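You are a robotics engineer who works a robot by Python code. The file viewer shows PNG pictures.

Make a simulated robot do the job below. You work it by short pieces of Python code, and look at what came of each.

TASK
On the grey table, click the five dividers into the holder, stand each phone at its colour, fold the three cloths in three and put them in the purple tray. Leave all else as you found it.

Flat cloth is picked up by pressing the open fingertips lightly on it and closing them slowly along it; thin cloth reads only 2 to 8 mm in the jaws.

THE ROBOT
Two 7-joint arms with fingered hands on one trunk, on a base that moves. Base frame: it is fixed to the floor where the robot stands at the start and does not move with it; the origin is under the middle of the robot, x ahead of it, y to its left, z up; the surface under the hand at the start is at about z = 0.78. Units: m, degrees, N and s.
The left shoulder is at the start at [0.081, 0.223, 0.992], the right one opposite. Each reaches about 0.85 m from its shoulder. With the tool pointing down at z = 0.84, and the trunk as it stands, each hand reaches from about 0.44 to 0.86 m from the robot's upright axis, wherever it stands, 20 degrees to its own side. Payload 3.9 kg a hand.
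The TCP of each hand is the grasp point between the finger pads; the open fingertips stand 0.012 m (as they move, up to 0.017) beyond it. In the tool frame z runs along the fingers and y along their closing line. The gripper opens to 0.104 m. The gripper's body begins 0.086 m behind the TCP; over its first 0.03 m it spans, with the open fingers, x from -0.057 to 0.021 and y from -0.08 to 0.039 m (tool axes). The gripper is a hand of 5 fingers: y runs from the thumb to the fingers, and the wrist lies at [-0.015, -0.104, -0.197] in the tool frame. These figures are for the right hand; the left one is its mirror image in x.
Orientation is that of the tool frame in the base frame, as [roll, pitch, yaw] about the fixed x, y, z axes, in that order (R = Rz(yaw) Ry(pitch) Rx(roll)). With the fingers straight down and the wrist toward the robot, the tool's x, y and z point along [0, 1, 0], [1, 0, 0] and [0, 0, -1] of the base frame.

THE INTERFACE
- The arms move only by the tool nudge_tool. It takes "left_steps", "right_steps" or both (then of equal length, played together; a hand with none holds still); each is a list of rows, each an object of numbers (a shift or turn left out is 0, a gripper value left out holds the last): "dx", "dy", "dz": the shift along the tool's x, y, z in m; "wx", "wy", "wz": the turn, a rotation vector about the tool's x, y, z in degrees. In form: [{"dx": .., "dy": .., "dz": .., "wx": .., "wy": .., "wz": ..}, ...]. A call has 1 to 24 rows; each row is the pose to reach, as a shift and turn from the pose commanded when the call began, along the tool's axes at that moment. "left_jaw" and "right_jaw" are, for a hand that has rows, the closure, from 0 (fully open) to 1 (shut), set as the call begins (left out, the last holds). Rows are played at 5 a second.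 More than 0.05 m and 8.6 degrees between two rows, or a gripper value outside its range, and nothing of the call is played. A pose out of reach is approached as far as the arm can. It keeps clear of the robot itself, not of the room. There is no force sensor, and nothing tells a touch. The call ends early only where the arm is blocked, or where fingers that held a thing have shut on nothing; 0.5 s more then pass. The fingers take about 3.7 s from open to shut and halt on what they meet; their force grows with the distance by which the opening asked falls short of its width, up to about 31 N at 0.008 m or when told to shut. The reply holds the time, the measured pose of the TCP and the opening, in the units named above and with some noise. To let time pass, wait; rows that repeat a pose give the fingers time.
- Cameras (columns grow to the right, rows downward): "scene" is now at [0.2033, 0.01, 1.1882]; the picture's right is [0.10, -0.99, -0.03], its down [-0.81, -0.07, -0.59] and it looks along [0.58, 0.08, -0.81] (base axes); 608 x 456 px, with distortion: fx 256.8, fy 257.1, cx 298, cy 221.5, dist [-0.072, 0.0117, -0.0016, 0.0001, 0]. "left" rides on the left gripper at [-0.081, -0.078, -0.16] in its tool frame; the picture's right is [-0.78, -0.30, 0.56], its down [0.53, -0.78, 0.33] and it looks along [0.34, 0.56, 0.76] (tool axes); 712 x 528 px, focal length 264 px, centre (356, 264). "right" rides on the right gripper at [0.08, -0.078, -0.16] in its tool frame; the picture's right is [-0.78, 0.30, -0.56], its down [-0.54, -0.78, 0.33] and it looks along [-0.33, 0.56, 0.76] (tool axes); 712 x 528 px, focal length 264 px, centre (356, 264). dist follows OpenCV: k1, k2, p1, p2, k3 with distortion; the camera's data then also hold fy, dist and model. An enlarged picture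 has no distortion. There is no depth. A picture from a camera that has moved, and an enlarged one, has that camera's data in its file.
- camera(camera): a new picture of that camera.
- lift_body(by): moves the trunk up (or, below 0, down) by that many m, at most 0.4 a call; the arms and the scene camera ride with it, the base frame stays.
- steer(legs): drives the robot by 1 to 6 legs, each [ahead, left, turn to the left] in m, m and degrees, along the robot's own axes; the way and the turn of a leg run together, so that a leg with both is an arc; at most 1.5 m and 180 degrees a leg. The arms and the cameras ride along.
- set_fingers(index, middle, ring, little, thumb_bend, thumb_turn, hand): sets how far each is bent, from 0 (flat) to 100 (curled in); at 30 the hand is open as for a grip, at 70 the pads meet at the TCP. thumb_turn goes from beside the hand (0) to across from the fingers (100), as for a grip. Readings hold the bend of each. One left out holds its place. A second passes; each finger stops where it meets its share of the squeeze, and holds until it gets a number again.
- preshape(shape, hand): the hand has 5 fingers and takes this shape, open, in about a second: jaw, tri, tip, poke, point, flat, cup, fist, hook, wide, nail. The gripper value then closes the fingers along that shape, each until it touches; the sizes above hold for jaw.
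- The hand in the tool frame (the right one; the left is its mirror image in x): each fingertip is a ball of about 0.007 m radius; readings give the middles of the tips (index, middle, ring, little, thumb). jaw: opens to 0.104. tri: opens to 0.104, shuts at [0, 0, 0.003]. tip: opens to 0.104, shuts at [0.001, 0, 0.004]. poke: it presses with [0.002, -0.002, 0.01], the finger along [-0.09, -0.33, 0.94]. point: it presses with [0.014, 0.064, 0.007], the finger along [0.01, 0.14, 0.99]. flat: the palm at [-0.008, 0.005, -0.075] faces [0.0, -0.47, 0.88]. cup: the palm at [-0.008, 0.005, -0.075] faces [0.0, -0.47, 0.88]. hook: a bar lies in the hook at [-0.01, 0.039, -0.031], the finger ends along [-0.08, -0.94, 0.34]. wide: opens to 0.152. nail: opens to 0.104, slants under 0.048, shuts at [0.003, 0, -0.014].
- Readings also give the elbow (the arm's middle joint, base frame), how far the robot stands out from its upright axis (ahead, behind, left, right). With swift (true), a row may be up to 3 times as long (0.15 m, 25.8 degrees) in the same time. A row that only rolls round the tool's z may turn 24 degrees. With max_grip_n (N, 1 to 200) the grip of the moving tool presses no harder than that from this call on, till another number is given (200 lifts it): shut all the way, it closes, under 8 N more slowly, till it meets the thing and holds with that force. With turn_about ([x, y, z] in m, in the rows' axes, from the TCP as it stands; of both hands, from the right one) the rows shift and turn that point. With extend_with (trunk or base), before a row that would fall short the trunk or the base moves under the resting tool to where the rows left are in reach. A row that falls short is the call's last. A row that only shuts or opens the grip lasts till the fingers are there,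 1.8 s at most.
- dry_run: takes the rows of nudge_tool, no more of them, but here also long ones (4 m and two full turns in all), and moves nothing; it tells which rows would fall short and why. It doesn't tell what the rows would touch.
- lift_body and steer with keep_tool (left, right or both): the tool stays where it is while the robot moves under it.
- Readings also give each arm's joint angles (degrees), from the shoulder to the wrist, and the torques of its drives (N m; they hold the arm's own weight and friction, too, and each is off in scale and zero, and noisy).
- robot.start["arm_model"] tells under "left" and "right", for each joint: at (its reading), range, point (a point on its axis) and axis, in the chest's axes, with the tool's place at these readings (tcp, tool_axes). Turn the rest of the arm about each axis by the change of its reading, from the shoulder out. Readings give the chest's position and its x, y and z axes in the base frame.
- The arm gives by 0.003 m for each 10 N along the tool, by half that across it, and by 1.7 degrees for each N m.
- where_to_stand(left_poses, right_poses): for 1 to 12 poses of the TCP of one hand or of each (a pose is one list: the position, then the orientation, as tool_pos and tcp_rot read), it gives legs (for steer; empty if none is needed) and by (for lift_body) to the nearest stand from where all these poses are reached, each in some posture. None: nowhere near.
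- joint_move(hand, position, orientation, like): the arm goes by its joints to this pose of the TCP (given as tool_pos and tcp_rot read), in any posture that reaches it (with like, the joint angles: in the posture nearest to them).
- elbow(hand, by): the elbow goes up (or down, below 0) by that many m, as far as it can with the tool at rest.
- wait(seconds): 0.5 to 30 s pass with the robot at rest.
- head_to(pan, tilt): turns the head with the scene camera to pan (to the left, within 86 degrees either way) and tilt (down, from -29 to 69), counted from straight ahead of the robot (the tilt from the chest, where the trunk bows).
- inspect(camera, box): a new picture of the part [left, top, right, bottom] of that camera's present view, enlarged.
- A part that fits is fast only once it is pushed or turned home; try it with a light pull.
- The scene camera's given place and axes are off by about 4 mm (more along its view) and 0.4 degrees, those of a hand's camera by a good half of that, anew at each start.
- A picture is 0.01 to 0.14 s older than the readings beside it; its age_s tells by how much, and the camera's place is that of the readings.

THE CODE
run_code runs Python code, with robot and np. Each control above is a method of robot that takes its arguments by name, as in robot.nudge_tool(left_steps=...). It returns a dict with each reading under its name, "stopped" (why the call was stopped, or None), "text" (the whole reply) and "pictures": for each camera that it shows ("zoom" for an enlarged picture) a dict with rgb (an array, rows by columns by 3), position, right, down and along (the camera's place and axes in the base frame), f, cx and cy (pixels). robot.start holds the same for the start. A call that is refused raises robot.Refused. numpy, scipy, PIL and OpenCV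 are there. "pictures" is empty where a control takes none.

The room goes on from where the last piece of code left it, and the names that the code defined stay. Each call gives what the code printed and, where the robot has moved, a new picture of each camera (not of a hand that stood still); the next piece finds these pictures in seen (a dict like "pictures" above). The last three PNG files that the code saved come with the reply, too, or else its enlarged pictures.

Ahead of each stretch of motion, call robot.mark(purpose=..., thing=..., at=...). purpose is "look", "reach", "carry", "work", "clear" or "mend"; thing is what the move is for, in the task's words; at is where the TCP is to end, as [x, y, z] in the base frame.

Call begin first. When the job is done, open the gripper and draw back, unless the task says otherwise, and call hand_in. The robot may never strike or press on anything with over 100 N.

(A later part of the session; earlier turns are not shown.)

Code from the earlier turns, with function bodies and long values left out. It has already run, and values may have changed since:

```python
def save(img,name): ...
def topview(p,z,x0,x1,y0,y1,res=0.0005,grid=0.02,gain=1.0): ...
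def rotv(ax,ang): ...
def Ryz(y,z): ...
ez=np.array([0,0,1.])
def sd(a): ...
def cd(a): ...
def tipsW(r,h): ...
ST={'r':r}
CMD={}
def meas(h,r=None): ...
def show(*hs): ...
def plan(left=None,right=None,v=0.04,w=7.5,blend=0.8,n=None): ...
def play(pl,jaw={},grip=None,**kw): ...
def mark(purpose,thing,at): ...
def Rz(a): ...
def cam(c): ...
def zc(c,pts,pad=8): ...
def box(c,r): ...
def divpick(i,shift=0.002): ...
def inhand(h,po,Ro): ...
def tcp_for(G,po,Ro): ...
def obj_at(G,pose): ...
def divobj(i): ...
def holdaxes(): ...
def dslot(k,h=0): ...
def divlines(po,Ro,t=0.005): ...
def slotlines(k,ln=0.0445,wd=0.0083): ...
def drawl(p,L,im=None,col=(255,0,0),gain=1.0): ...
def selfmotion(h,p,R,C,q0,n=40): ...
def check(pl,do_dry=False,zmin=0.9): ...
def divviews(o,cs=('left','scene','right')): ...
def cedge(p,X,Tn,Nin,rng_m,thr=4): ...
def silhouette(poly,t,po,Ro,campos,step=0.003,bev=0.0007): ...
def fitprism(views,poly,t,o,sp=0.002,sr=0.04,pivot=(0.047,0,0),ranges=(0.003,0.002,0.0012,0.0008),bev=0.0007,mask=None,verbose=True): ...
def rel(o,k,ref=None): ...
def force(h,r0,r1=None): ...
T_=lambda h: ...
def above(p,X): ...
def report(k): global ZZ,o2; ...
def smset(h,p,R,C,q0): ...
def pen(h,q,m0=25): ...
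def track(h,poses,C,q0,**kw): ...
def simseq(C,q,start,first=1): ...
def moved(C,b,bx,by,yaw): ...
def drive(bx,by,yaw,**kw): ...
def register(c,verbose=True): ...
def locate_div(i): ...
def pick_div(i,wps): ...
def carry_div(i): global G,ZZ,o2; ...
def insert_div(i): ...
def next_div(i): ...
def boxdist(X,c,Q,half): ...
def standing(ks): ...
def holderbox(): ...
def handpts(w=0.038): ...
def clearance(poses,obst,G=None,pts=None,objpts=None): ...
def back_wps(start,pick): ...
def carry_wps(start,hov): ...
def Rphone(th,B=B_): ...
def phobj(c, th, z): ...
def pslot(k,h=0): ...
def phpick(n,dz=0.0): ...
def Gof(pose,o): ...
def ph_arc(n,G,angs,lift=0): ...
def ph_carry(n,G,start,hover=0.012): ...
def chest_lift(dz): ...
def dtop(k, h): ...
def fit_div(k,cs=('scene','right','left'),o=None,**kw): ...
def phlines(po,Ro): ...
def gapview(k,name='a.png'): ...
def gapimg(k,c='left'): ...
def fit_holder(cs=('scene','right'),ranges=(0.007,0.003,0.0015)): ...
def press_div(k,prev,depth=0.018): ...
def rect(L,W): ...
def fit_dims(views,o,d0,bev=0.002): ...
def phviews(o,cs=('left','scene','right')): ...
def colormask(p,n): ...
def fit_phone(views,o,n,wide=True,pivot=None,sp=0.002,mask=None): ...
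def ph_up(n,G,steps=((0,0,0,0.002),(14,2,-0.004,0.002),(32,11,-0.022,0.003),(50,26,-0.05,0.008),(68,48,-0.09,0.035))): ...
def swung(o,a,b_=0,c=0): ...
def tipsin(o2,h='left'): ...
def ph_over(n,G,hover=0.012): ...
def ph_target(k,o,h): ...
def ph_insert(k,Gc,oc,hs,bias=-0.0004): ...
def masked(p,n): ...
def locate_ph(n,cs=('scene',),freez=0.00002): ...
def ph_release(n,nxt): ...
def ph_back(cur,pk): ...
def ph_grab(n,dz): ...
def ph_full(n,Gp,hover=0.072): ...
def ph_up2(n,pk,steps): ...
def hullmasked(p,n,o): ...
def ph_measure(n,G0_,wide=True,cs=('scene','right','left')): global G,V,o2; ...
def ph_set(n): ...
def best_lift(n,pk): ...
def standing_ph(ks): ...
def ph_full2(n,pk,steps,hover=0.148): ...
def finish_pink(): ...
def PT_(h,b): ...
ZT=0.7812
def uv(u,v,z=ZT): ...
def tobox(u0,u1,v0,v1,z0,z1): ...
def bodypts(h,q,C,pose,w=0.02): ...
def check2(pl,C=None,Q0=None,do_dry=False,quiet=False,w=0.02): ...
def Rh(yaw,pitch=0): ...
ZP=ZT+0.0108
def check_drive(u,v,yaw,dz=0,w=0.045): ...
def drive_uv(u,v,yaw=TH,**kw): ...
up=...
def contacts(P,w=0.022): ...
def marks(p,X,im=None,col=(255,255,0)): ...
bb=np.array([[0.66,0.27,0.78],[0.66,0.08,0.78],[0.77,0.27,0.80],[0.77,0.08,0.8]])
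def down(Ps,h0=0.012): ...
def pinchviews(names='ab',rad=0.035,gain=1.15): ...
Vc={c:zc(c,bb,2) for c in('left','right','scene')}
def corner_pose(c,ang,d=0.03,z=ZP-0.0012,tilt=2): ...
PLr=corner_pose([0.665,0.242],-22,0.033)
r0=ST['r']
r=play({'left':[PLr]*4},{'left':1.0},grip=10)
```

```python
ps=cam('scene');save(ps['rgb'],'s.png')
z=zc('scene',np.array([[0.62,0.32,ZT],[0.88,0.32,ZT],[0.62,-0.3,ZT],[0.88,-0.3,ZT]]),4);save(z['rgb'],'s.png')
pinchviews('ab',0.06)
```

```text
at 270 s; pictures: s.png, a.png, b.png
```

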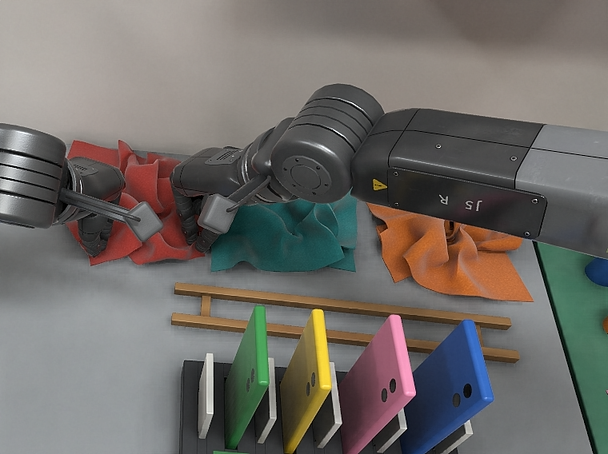

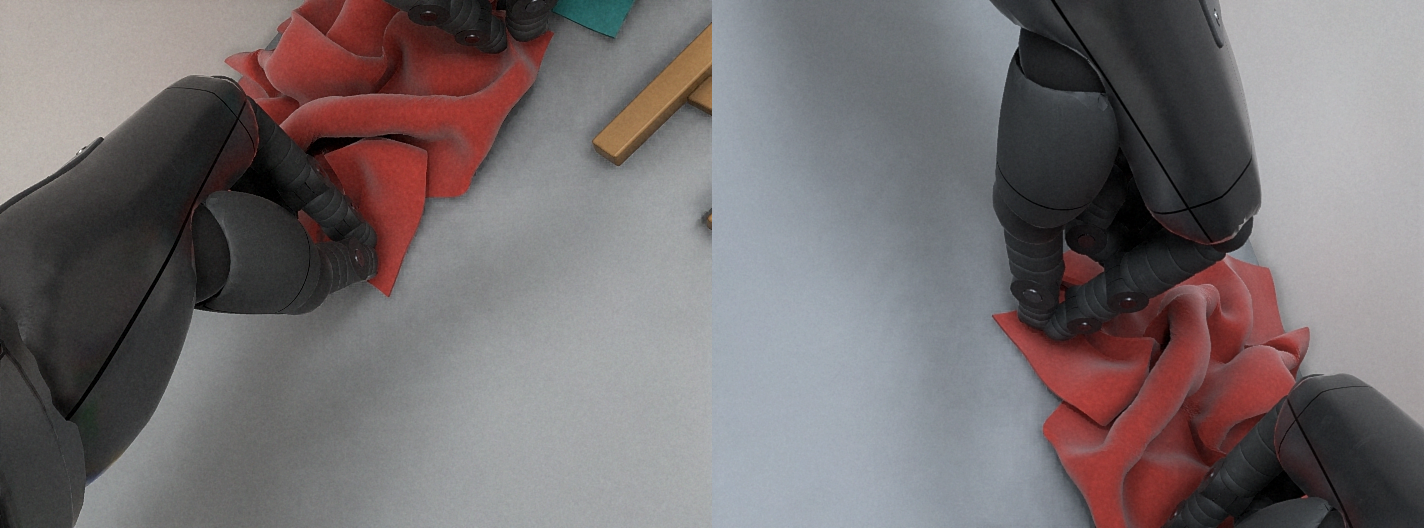

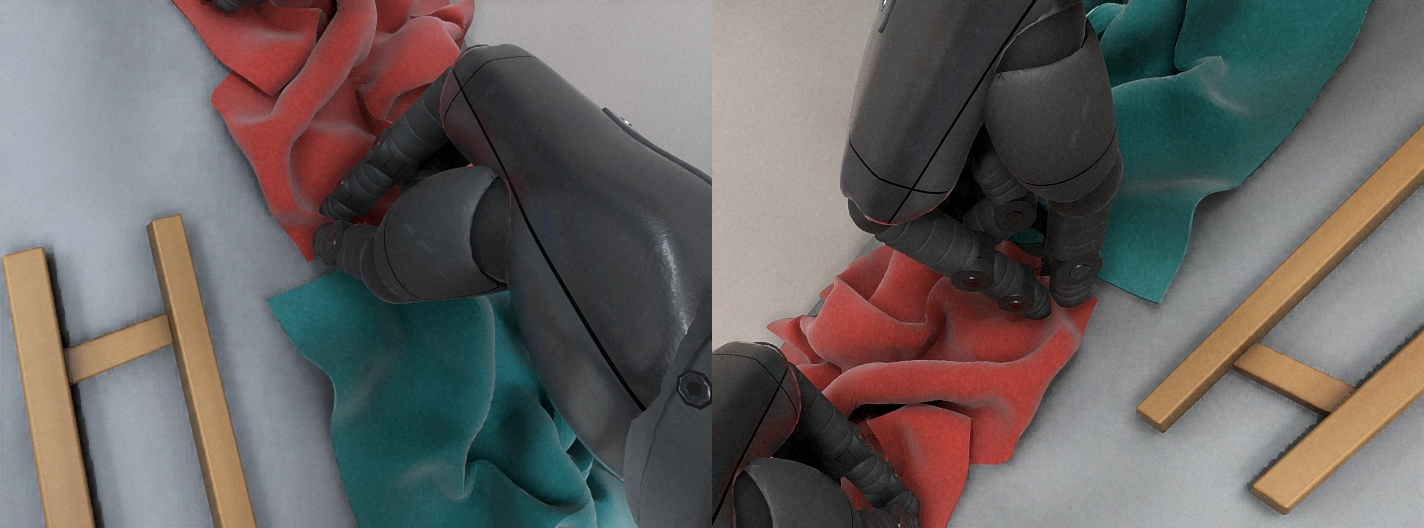

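```python
r=ST['r']
for h in('left','right'): print(h,np.array(r[h+'_fingertips'])[[0,4]],tipsW(r,h)[[0,4]])
pl=plan(left=[up(CMD['left'],0.022)],right=[up(CMD['right'],0.022)],v=0.008)
print(len(pl['left']),check2(pl))
mark('carry','red cloth',pl['right'][-1][0])
r=play(pl);show()
for h in('left','right'): print(h,np.array(r[h+'_fingertips'])[[0,4]])
pinchviews('ab',0.05)
```

```text
left [[-0.0025  0.0021  0.0043]
 [ 0.0022 -0.0051  0.0045]] [[0.6967 0.2249 0.7892]
 [0.6918 0.232  0.7887]]
right [[ 0.0019  0.0041  0.0041]
 [-0.001  -0.0097  0.0036]] [[0.7089 0.1233 0.7903]
 [0.7006 0.1119 0.7908]]
left 5 ok True margin 25 q [  99   31 -122  100   44  -44   81] elbow [0.51 0.53 1.15] {}
right 5 ok True margin 10 q [  98   21 -120   82  -96   27 -159] elbow [ 0.46 -0.16  1.15] {}
 hands apart 6
5 True
left t 271.6 pos [0.6968 0.2291 0.8133] err_mm [ 1.2 -0.5  0.5] rot_err [0.1 0.1 0. ] w 0.0 q [99.0, 31.1, -120.9, 100.9, 43.9, -45.1, 80.8] bend [70.0, 96.0, 97.0, 99.0, 70.0, 100.0]
right t 271.6 pos [0.7073 0.1181 0.8139] err_mm [ 1.   0.2 -0.1] rot_err [ 0. -0. -0.] w 0.0 q [87.2, 24.9, -102.7, 82.8, -105.5, 37.9, -162.1] bend [68.0, 100.0, 100.0, 100.0, 70.0, 100.0]
left [[-0.0021  0.005   0.0039]
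 [ 0.0007 -0.0056  0.003 ]]
right [[ 0.0019  0.0041  0.0041]
 [-0.001  -0.0097  0.0036]]
at 272 s; pictures: scene, right, left, a.png, b.png
```

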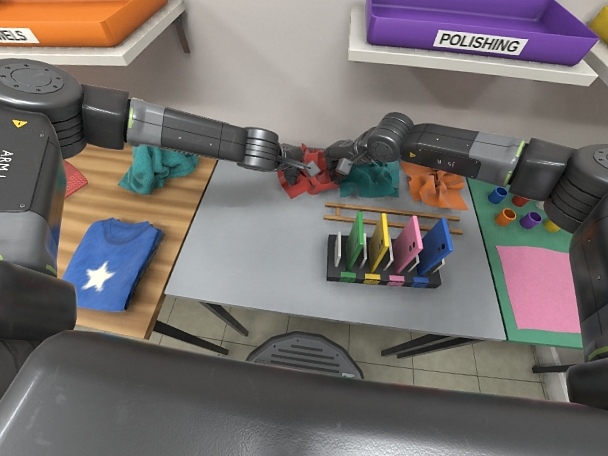

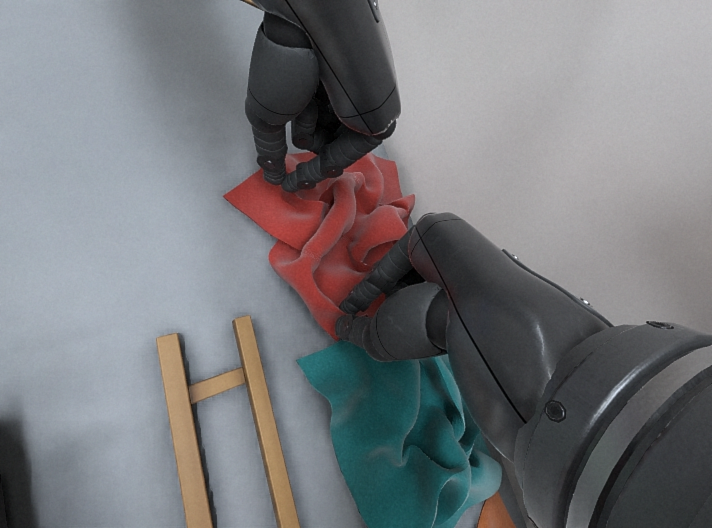

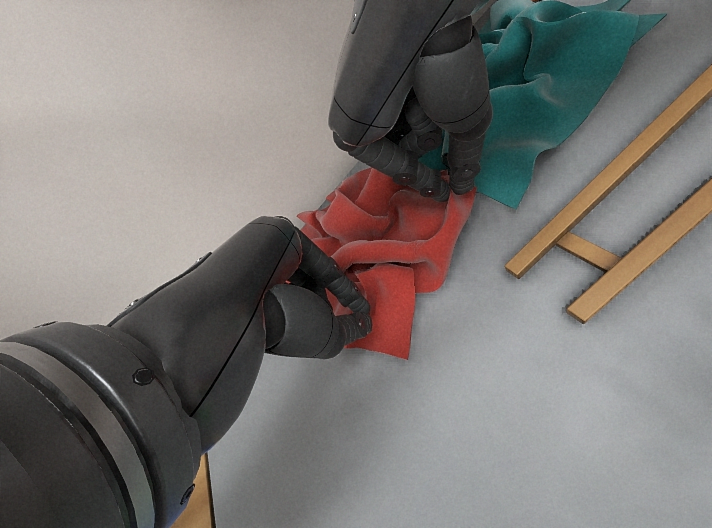

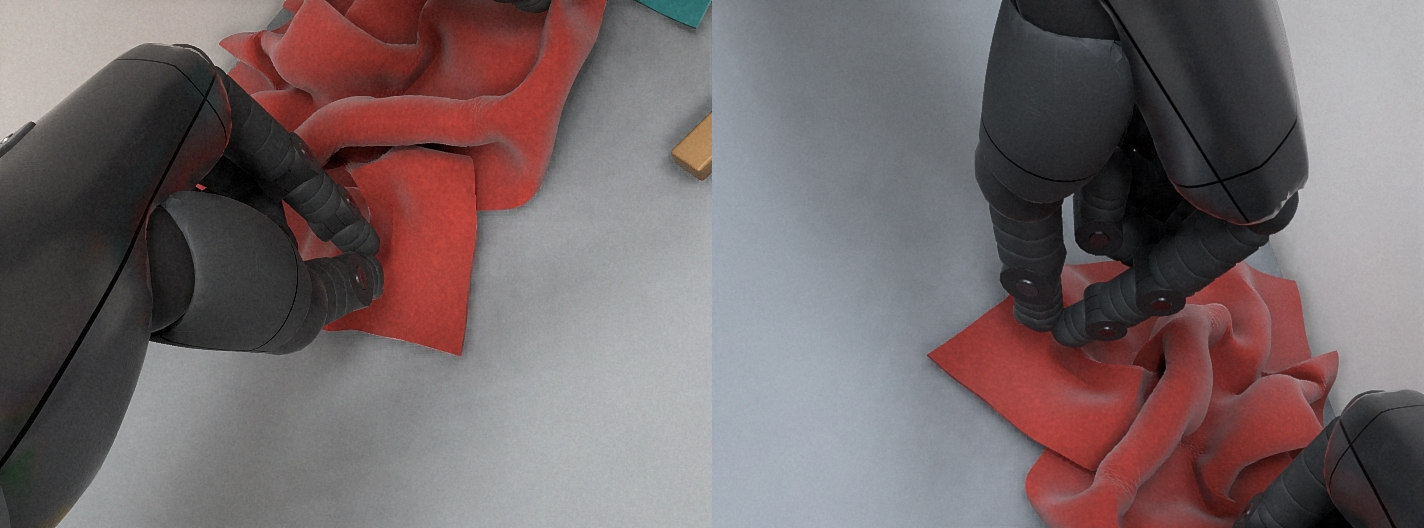

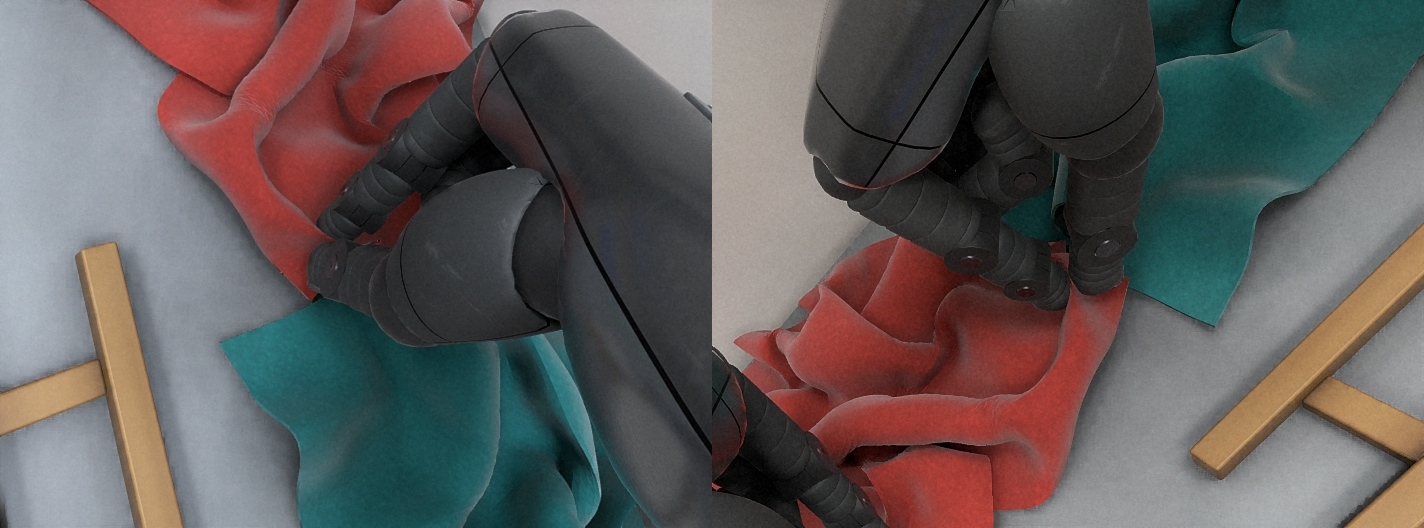

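```python
c=np.array([0.72,0.22,ZT])
B=np.array([[0.65,0.29,ZT],[0.80,0.29,ZT],[0.65,0.15,ZT],[0.80,0.15,ZT]])
pL=zc('left',B,2);pR=zc('right',B,2);pS=zc('scene',B,2)
ims=[topview(p,ZT+0.001,0.65,0.80,0.15,0.29,0.0003,0.02,1.15) for p in(pL,pR,pS)]
save(np.hstack(ims),'a.png')
save(pR['rgb'],'b.png');save(pS['rgb'],'c.png')
```

```text
at 272 s; pictures: a.png, b.png, c.png
```

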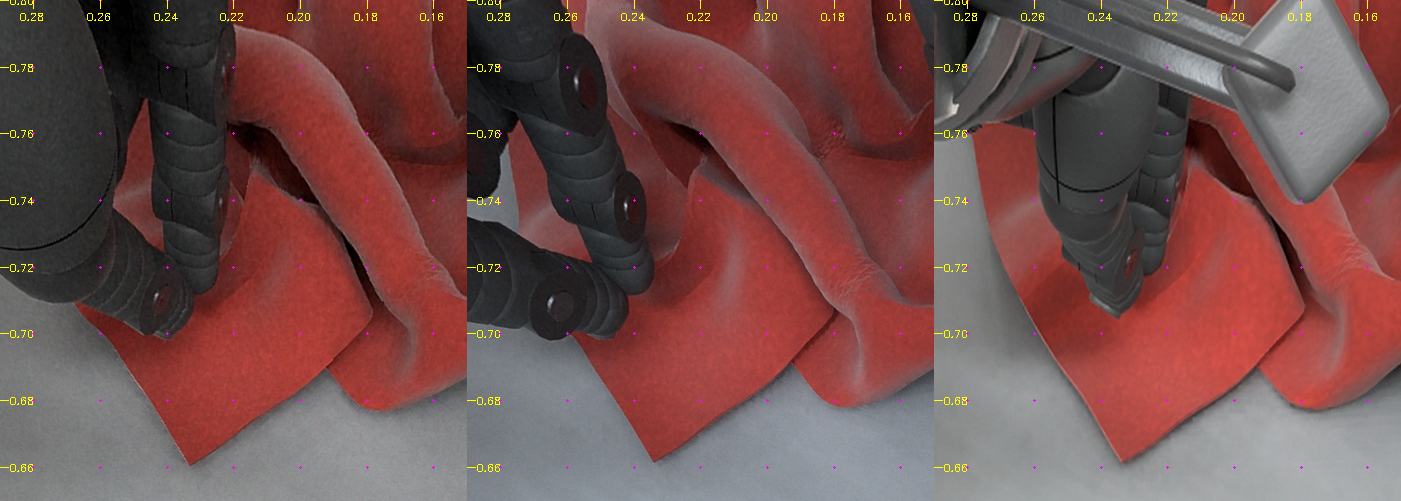

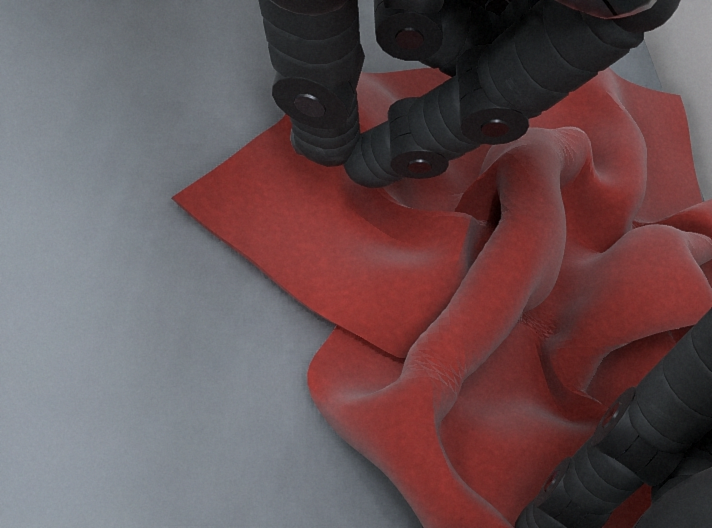

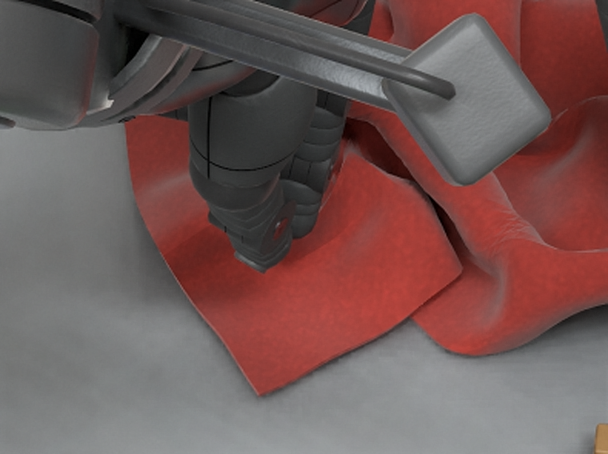

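```python
def pin_pose(c,ang,lean=0,z=ZP-0.0012,tilt=0):
    # closing line at yaw ang; lean>0: wrist leans to the left of the closing line
    y=np.array([cd(ang),sd(ang),0]);R=Ryz(y*cd(tilt)+ez*sd(tilt),-ez*cd(tilt)+y*sd(tilt));R=rotv(y,-lean)@R
    p=np.array([c[0],c[1],z]);p[:2]-=0.004*R[:2,2]
    return p,R
e1=np.array([cd(33),sd(33)]);e2=np.array([cd(-57),sd(-57)]);c0=np.array([0.662,0.234])
for ang,lean in((33,15),(33,22),(25,15),(25,20),(15,15)):
    th=c0+0.011*e1+0.011*e2;P=pin_pose(th+0.028*np.array([cd(ang),sd(ang)]),ang,lean)
    pl=plan(left=[up(P,0.018),P],v=0.02);pl['right']=[CMD['right']]*len(pl['left'])
    print(ang,lean,np.round(P[0],3),np.round(-P[1][:,2],2));check2(pl)
```

```text
33 15 [0.7   0.247 0.791] [-0.14  0.22  0.97]
left 10 ok True margin 27 q [  87   28 -110   99   38  -76  131] elbow [0.51 0.52 1.09] {}
right 10 ok True margin 10 q [  99   20 -123   82  -94   25 -158] elbow [ 0.46 -0.16  1.16] {}
 hands apart -5
33 22 [0.7   0.247 0.791] [-0.2   0.31  0.93]
left 11 ok True margin 27 q [  83   32 -108  103   31  -73  136] elbow [0.5  0.54 1.08] {}
right 11 ok True margin 10 q [  99   20 -123   82  -94   25 -158] elbow [ 0.46 -0.16  1.16] {}
 hands apart 2
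25 15 [0.702 0.244 0.791] [-0.11  0.23  0.97]
left 9 ok True margin 27 q [  87   30 -111  100   37  -70  125] elbow [0.51 0.53 1.1 ] {}
right 9 ok True margin 10 q [  99   20 -123   82  -94   25 -158] elbow [ 0.46 -0.16  1.16] {}
 hands apart -2
25 20 [0.702 0.244 0.791] [-0.14  0.31  0.94]
left 10 ok True margin 27 q [  85   33 -109  102   32  -67  128] elbow [0.5  0.54 1.09] {}
right 10 ok True margin 10 q [  99   20 -123   82  -94   25 -158] elbow [ 0.46 -0.16  1.16] {}
 hands apart 3
15 15 [0.704 0.239 0.791] [-0.07  0.25  0.97]
left 8 ok True margin 27 q [  88   32 -112  100   36  -61  117] elbow [0.5  0.54 1.1 ] {}
right 8 ok True margin 10 q [  99   20 -123   82  -94   25 -158] elbow [ 0.46 -0.16  1.16] {}
 hands apart 2
at 272 s; pictures: none, as the robot has not moved
```

```python
ang,lean=30,18
th=c0+0.011*e1+0.011*e2;P=pin_pose(th+0.028*np.array([cd(ang),sd(ang)]),ang,lean)
for axang,a,dyaw in((0,12,0),(42,15,0),(20,15,0),(20,15,-10),(0,15,-15)):
    Rr=rotv(np.array([cd(axang),sd(axang),0]),a)@Rz(dyaw)@CMD['right'][1]
    Q=(CMD['right'][0]+[0,-0.004,0.003],Rr)
    pl=plan(left=[up(P,0.018),P],right=[Q],v=0.02)
    print(axang,a,dyaw,np.round(-Rr[:,2],2));check2(pl)
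```

```text
0 12 0 [-0.   -0.21  0.98]
left 10 ok True margin 27 q [  85   31 -109  101   35  -72  131] elbow [0.51 0.53 1.09] {}
right 10 ok False margin 0 q [  88   29 -107   83  -90   24 -172] elbow [ 0.44 -0.21  1.1 ] {}
 hands apart 8
42 15 0 [ 0.17 -0.19  0.97]
left 10 ok True margin 27 q [  85   31 -109  101   35  -72  131] elbow [0.51 0.53 1.09] {}
right 10 ok False margin 0 q [  80   31  -91   77  -93   42 -172] elbow [ 0.43 -0.21  1.07] {}
 hands apart 8
20 15 0 [ 0.09 -0.24  0.97]
left 10 ok True margin 27 q [  85   31 -109  101   35  -72  131] elbow [0.51 0.53 1.09] {}
right 10 ok False margin 0 q [  79   33  -92   81  -95   35 -172] elbow [ 0.42 -0.22  1.06] {}
 hands apart 9
20 15 -10 [ 0.09 -0.24  0.97]
left 10 ok True margin 27 q [  85   31 -109  101   35  -72  131] elbow [0.51 0.53 1.09] {}
right 10 ok True margin 10 q [  91   27 -111   81  -88   25 -159] elbow [ 0.44 -0.2   1.11] {}
 hands apart 6
0 15 -15 [-0.   -0.26  0.97]
left 10 ok True margin 27 q [  85   31 -109  101   35  -72  131] elbow [0.51 0.53 1.09] {}
right 10 ok True margin 11 q [  91   29 -113   87 -113   22 -132] elbow [ 0.44 -0.2   1.12] {}
 hands apart 4
at 272 s; pictures: none, as the robot has not moved
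```

```python
Q=(CMD['right'][0]+[0,-0.004,0.003],rotv(np.array([cd(20),sd(20),0]),15)@Rz(-10)@CMD['right'][1])
PL3=P
pl=plan(left=[up(P,0.014)],right=[Q],v=0.02)
print(check2(pl,do_dry=True))
mark('mend','red cloth',P[0])
r=play(pl,jaw={'left':0.6});show()
print(np.array(r['left_fingertips']));print(tipsW(r,'left'))
pinchviews('ab',0.05)
```

```text
left 9 ok True margin 27 q [  87   31 -109  102   36  -73  130] elbow [0.51 0.53 1.1 ] {}
right 9 ok True margin 10 q [  89   28 -108   81  -90   27 -159] elbow [ 0.44 -0.2   1.11] {}
 hands apart 7
dry 9 rows: every row is in reach
left fingertips at the last pose, as now bent (base frame): [[0.707, 0.245, 0.802], [0.686, 0.264, 0.851], [0.675, 0.279, 0.853], [0.667, 0.288, 0.856], [0.696, 0.242, 0.802]]
right fingertips at the last pose, as now bent (base frame): [[0.709, 0.119, 0.814], [0.714, 0.091, 0.872], [0.721, 0.075, 0.875], [0.728, 0.064, 0.876], [0.699, 0.11, 0.813]]
True
left t 273.9 pos [0.7015 0.2455 0.8052] err_mm [ 0.7 -0.3  0.4] rot_err [-0.2 -0.1  0.1] w 0.0408 q [87.0, 31.3, -108.5, 103.0, 35.9, -73.8, 130.7] bend [53.0, 93.0, 95.0, 96.0, 54.0, 100.0]
right t 273.9 pos [0.707  0.1142 0.8171] err_mm [0.7 0.3 0.1] rot_err [-0.1 -0.1  0.1] w 0.0 q [82.9, 29.4, -98.0, 81.9, -97.1, 33.1, -159.4] bend [68.0, 100.0, 100.0, 100.0, 70.0, 100.0]
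[[-0.0002  0.0278  0.0036]
 [ 0.0089 -0.0037 -0.0472]
 [ 0.0248 -0.0066 -0.0559]
 [ 0.0375 -0.0079 -0.0613]
 [ 0.0006 -0.0292  0.0028]]
[[0.7262 0.2583 0.8018]
 [0.6867 0.2637 0.8473]
 [0.6752 0.2777 0.8506]
 [0.6672 0.2889 0.8517]
 [0.6764 0.2306 0.8024]]
at 274 s; pictures: scene, right, left, a.png, b.png
```

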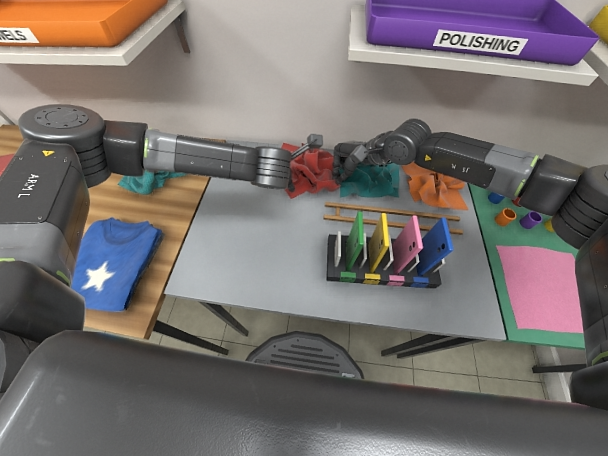

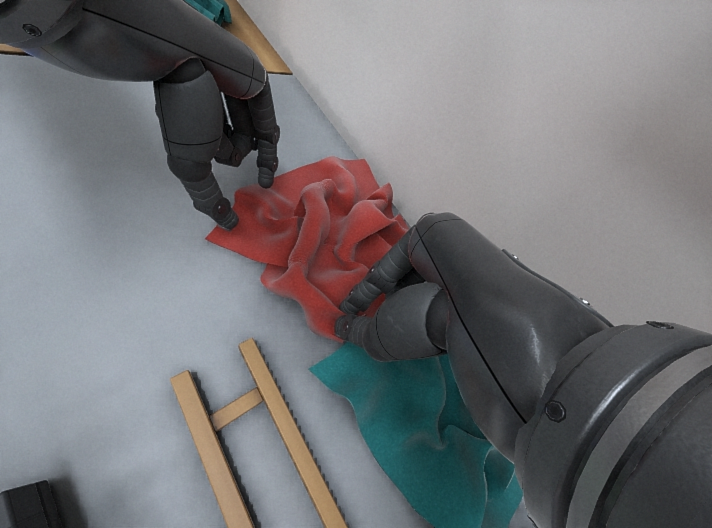

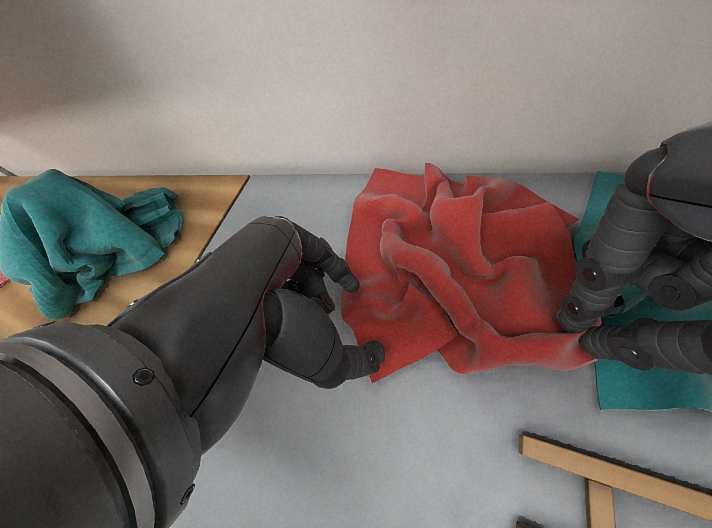

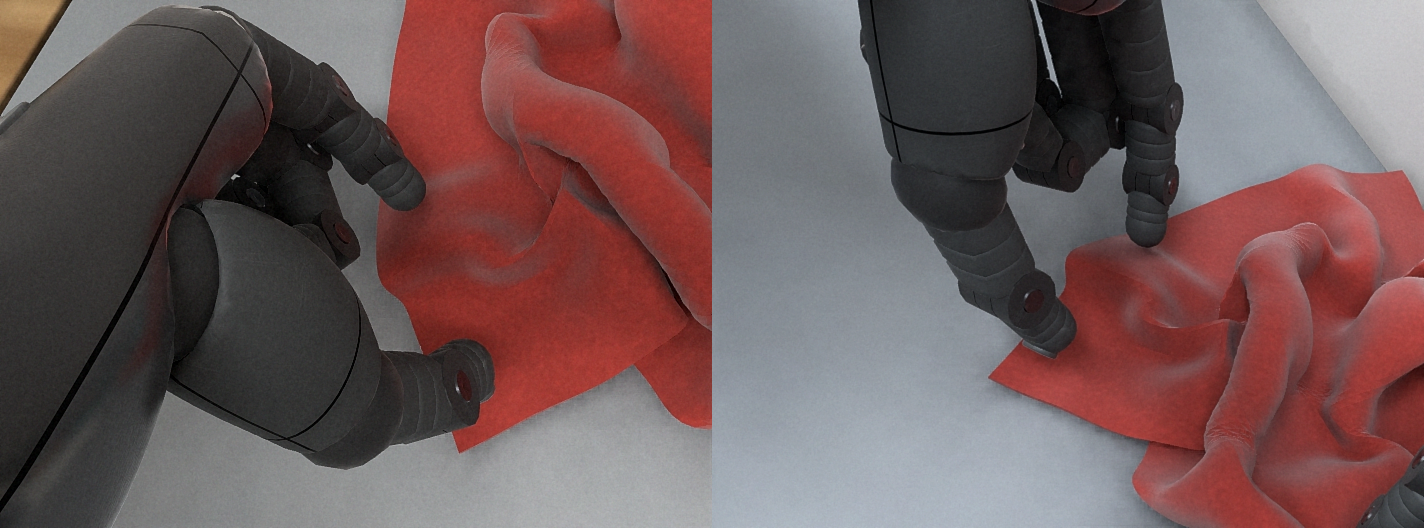

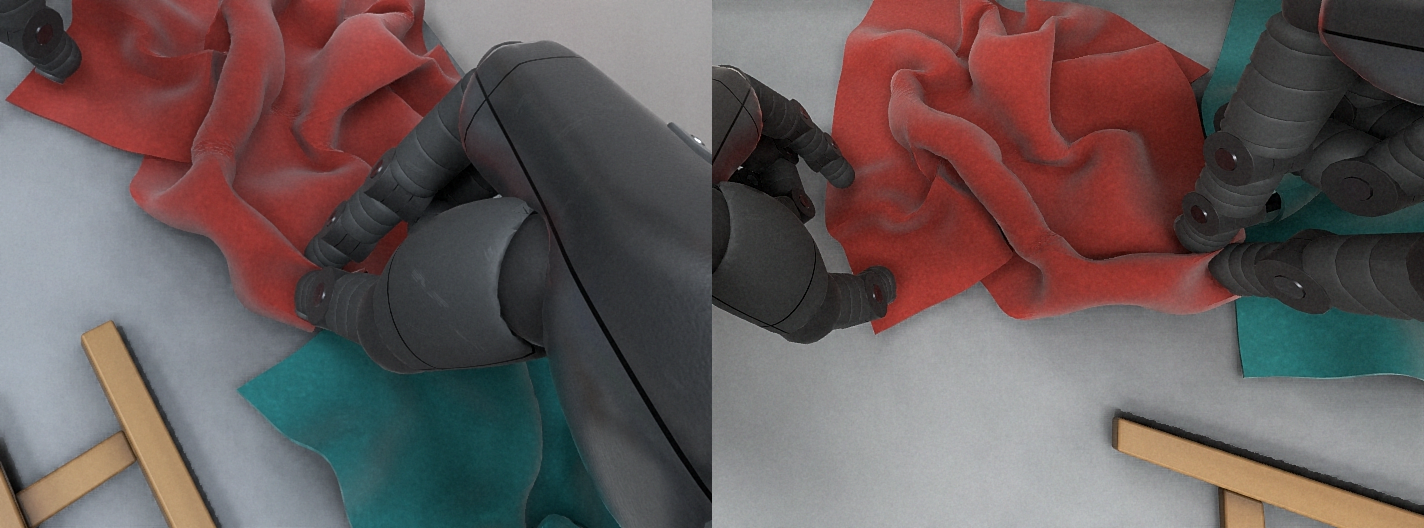

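```python
r0=ST['r']
P=PL3
r=play({'left':[up(P,0.008),up(P,0.003),P]});show('left')
print(tipsW(r,'left')[[0,4]],np.array(r['left_fingertips'])[[0,4]],force('left',r0))
c=meas('left')[0]
save(np.hstack([np.clip(zc(k,box(c,0.035),2)['rgb']*1.2,0,255) for k in('left','right')]),'a.png')
```

```text
left t 274.8 pos [0.7009 0.245  0.7929] err_mm [ 0.1 -0.8  2.1] rot_err [-0.3 -0.1 -0. ] w 0.041 q [86.2, 30.6, -109.9, 101.8, 34.8, -72.4, 131.8] bend [53.0, 93.0, 95.0, 96.0, 54.0, 100.0]
[[0.7256 0.2577 0.7895]
 [0.6758 0.2301 0.7901]] [[-0.0002  0.0278  0.0036]
 [ 0.0006 -0.0292  0.0028]] [ 0.3  0.3 -2.9]
at 275 s; pictures: scene, left, a.png
```

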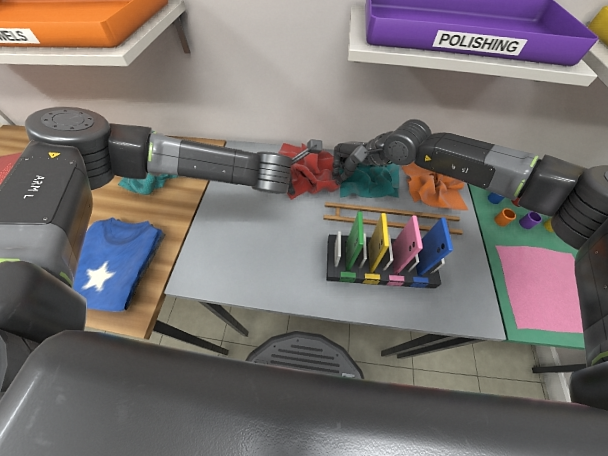

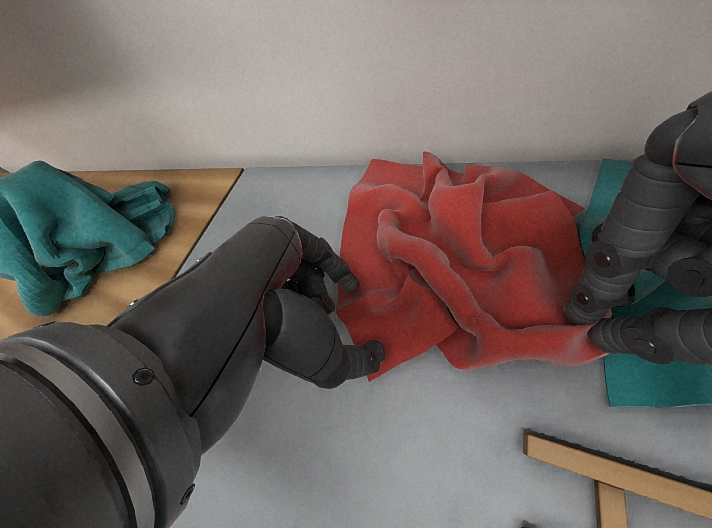

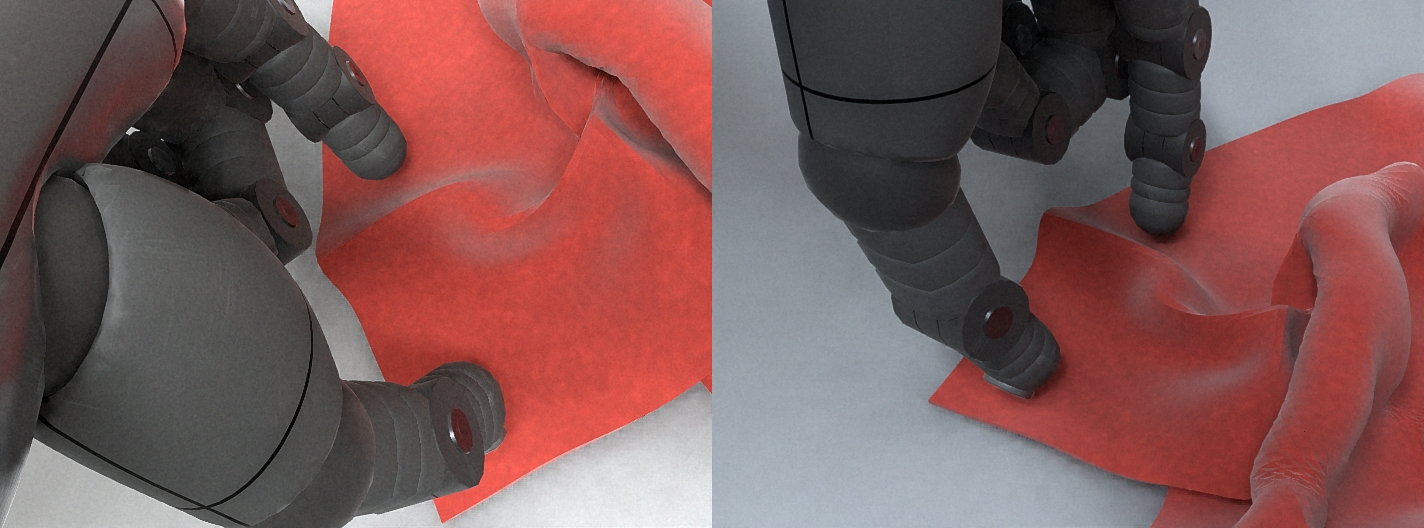

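```python
r=play({'left':[P,P]},jaw={'left':0.82},grip=6);show('left')
print(tipsW(r,'left')[[0,4]],np.array(r['left_fingertips'])[[0,4]],force('left',r0))
save(np.hstack([np.clip(zc(k,box(c,0.035),2)['rgb']*1.2,0,255) for k in('left','right')]),'a.png')
```

```text
left t 275.9 pos [0.701  0.2452 0.7912] err_mm [ 0.2 -0.6  0.4] rot_err [-0.1  0.  -0. ] w 0.0238 q [86.1, 30.5, -110.0, 101.8, 34.7, -72.4, 131.9] bend [68.0, 97.0, 99.0, 100.0, 61.0, 100.0]
[[0.712  0.2501 0.7902]
 [0.691  0.2375 0.7906]] [[-0.0009  0.012   0.0013]
 [-0.0014 -0.0125  0.0011]] [ 0.   0.  -0.2]
at 276 s; pictures: scene, left, a.png
```

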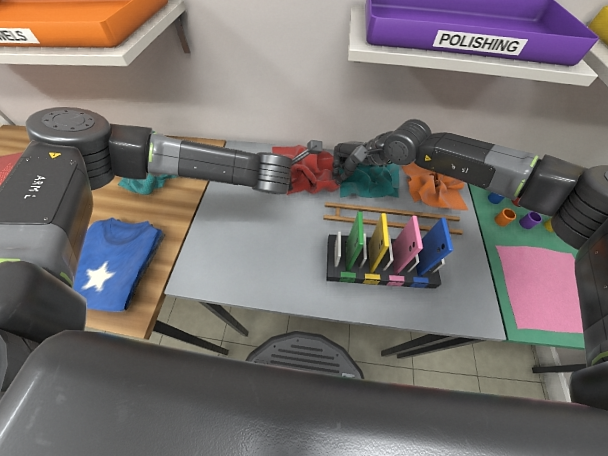

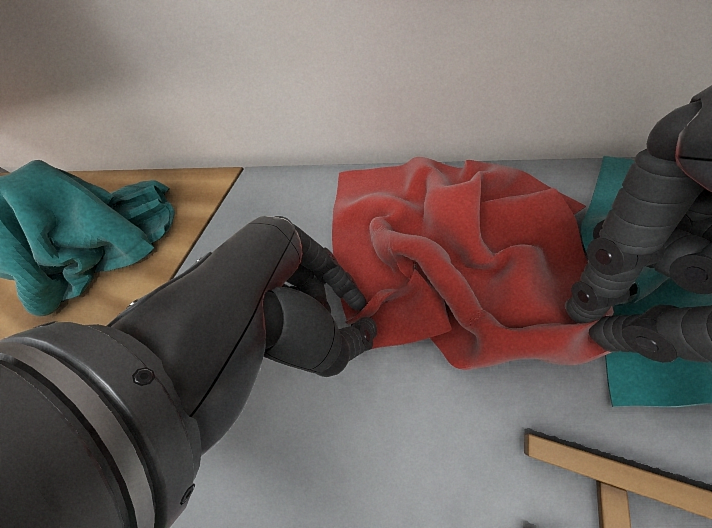

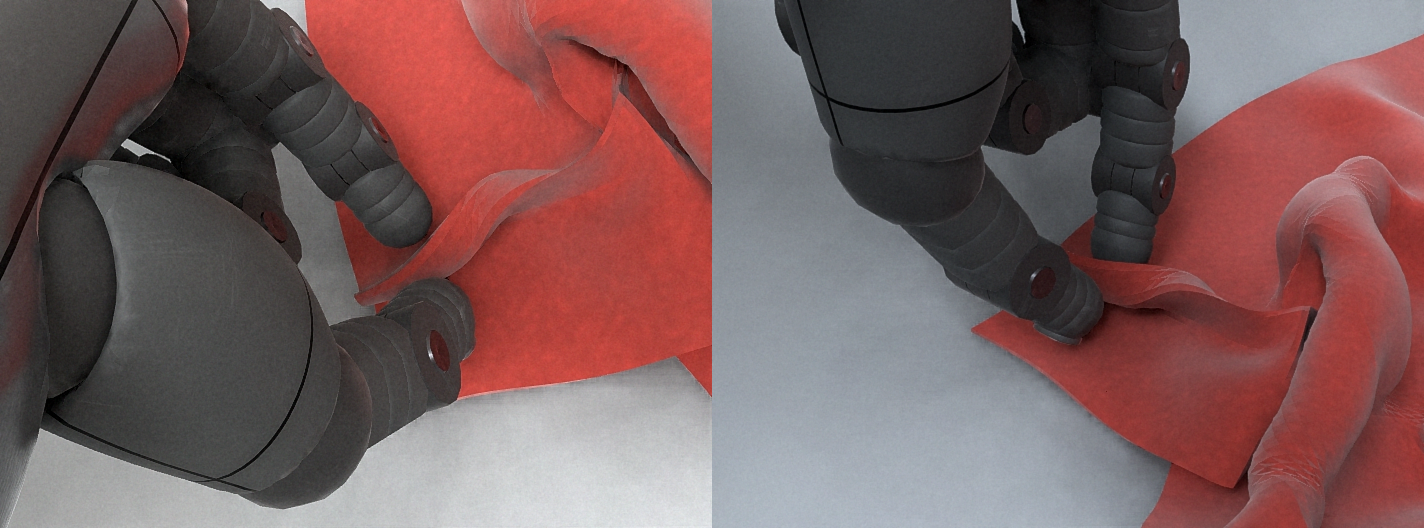

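```python
P2=up(P,-0.0012)
r=play({'left':[P2,P2,P2,P2,P2]},jaw={'left':1.0},grip=7);show('left')
print(tipsW(r,'left')[[0,4]],np.array(r['left_fingertips'])[[0,4]],force('left',r0))
save(np.hstack([np.clip(zc(k,box(c,0.035),2)['rgb']*1.2,0,255) for k in('left','right')]),'a.png')
```

```text
left t 277.4 pos [0.7017 0.2449 0.7917] err_mm [ 0.9 -0.9  2.1] rot_err [-0.2 -0.1 -0. ] w 0.0099 q [86.0, 30.5, -109.9, 101.6, 34.6, -72.4, 131.8] bend [70.0, 100.0, 100.0, 100.0, 67.0, 100.0]
[[0.7082 0.2469 0.7896]
 [0.6953 0.24   0.7907]] [[-0.0008  0.0066  0.0025]
 [-0.0007 -0.008   0.0013]] [-0.   0.5 -2.5]
at 277 s; pictures: scene, left, a.png
```

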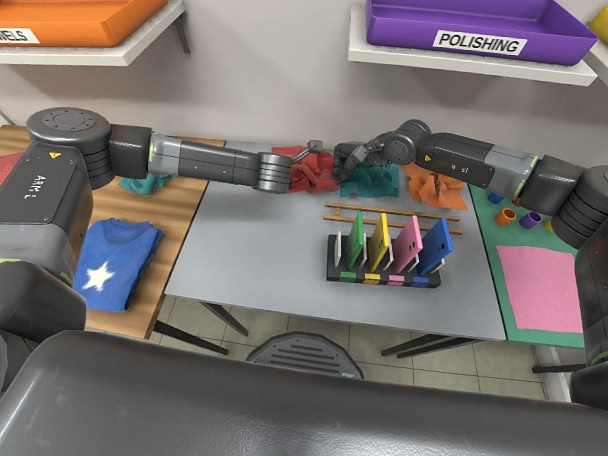

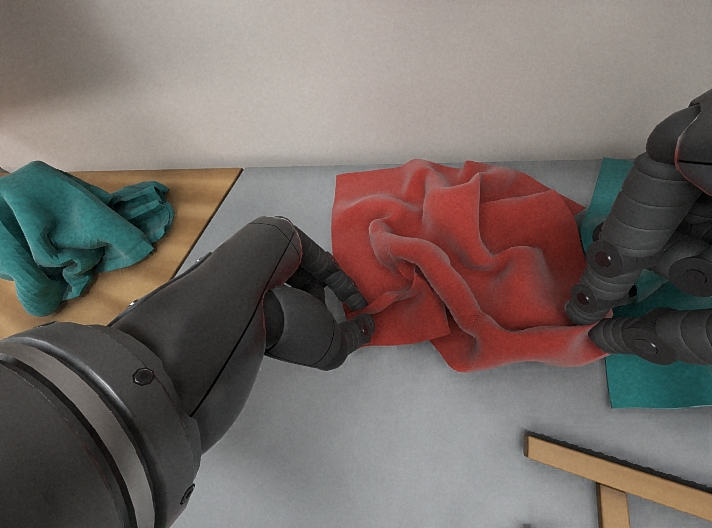

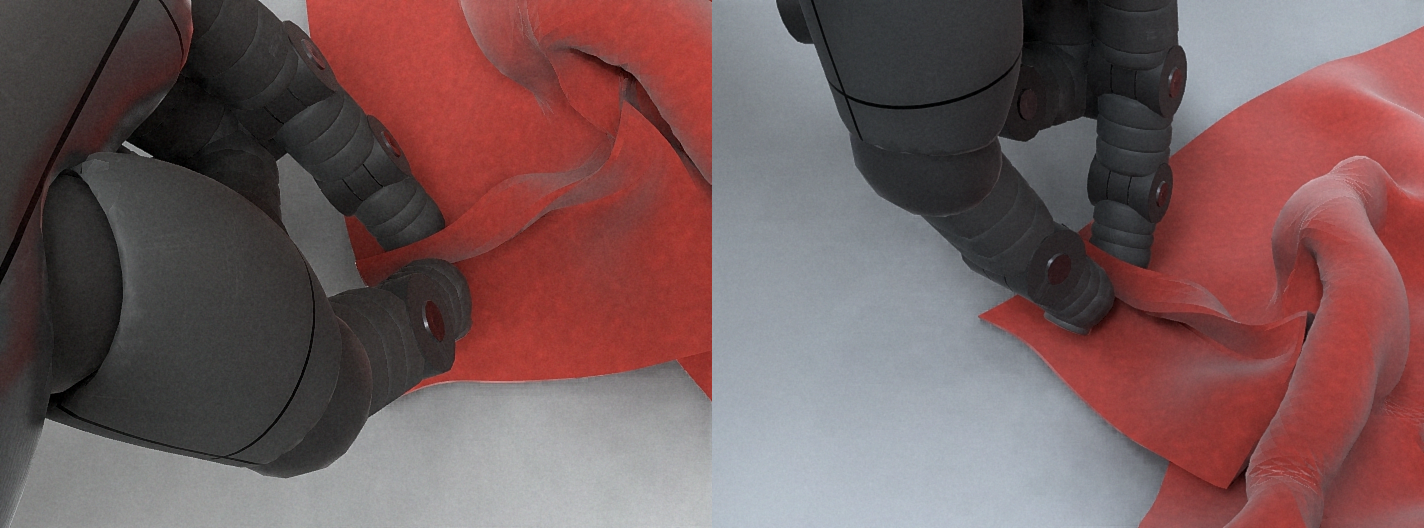

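```python
mark('carry','red cloth',P[0]+[0,0,0.027])
pl=plan(left=[up(P,0.027)],v=0.008)
r=play(pl,grip=10);show('left')
print(np.array(r['left_fingertips'])[[0,4]])
pinchviews('ab',0.05)
```

```text
left t 278.8 pos [0.7016 0.2452 0.8183] err_mm [ 0.8 -0.6  0.5] rot_err [-0.2 -0.  -0.1] w 0.008 q [88.4, 31.6, -108.0, 104.0, 37.3, -74.5, 129.9] bend [70.0, 100.0, 100.0, 100.0, 68.0, 100.0]
[[-0.0017  0.0073  0.0028]
 [-0.0006 -0.0084  0.0018]]
at 279 s; pictures: scene, left, a.png, b.png
```

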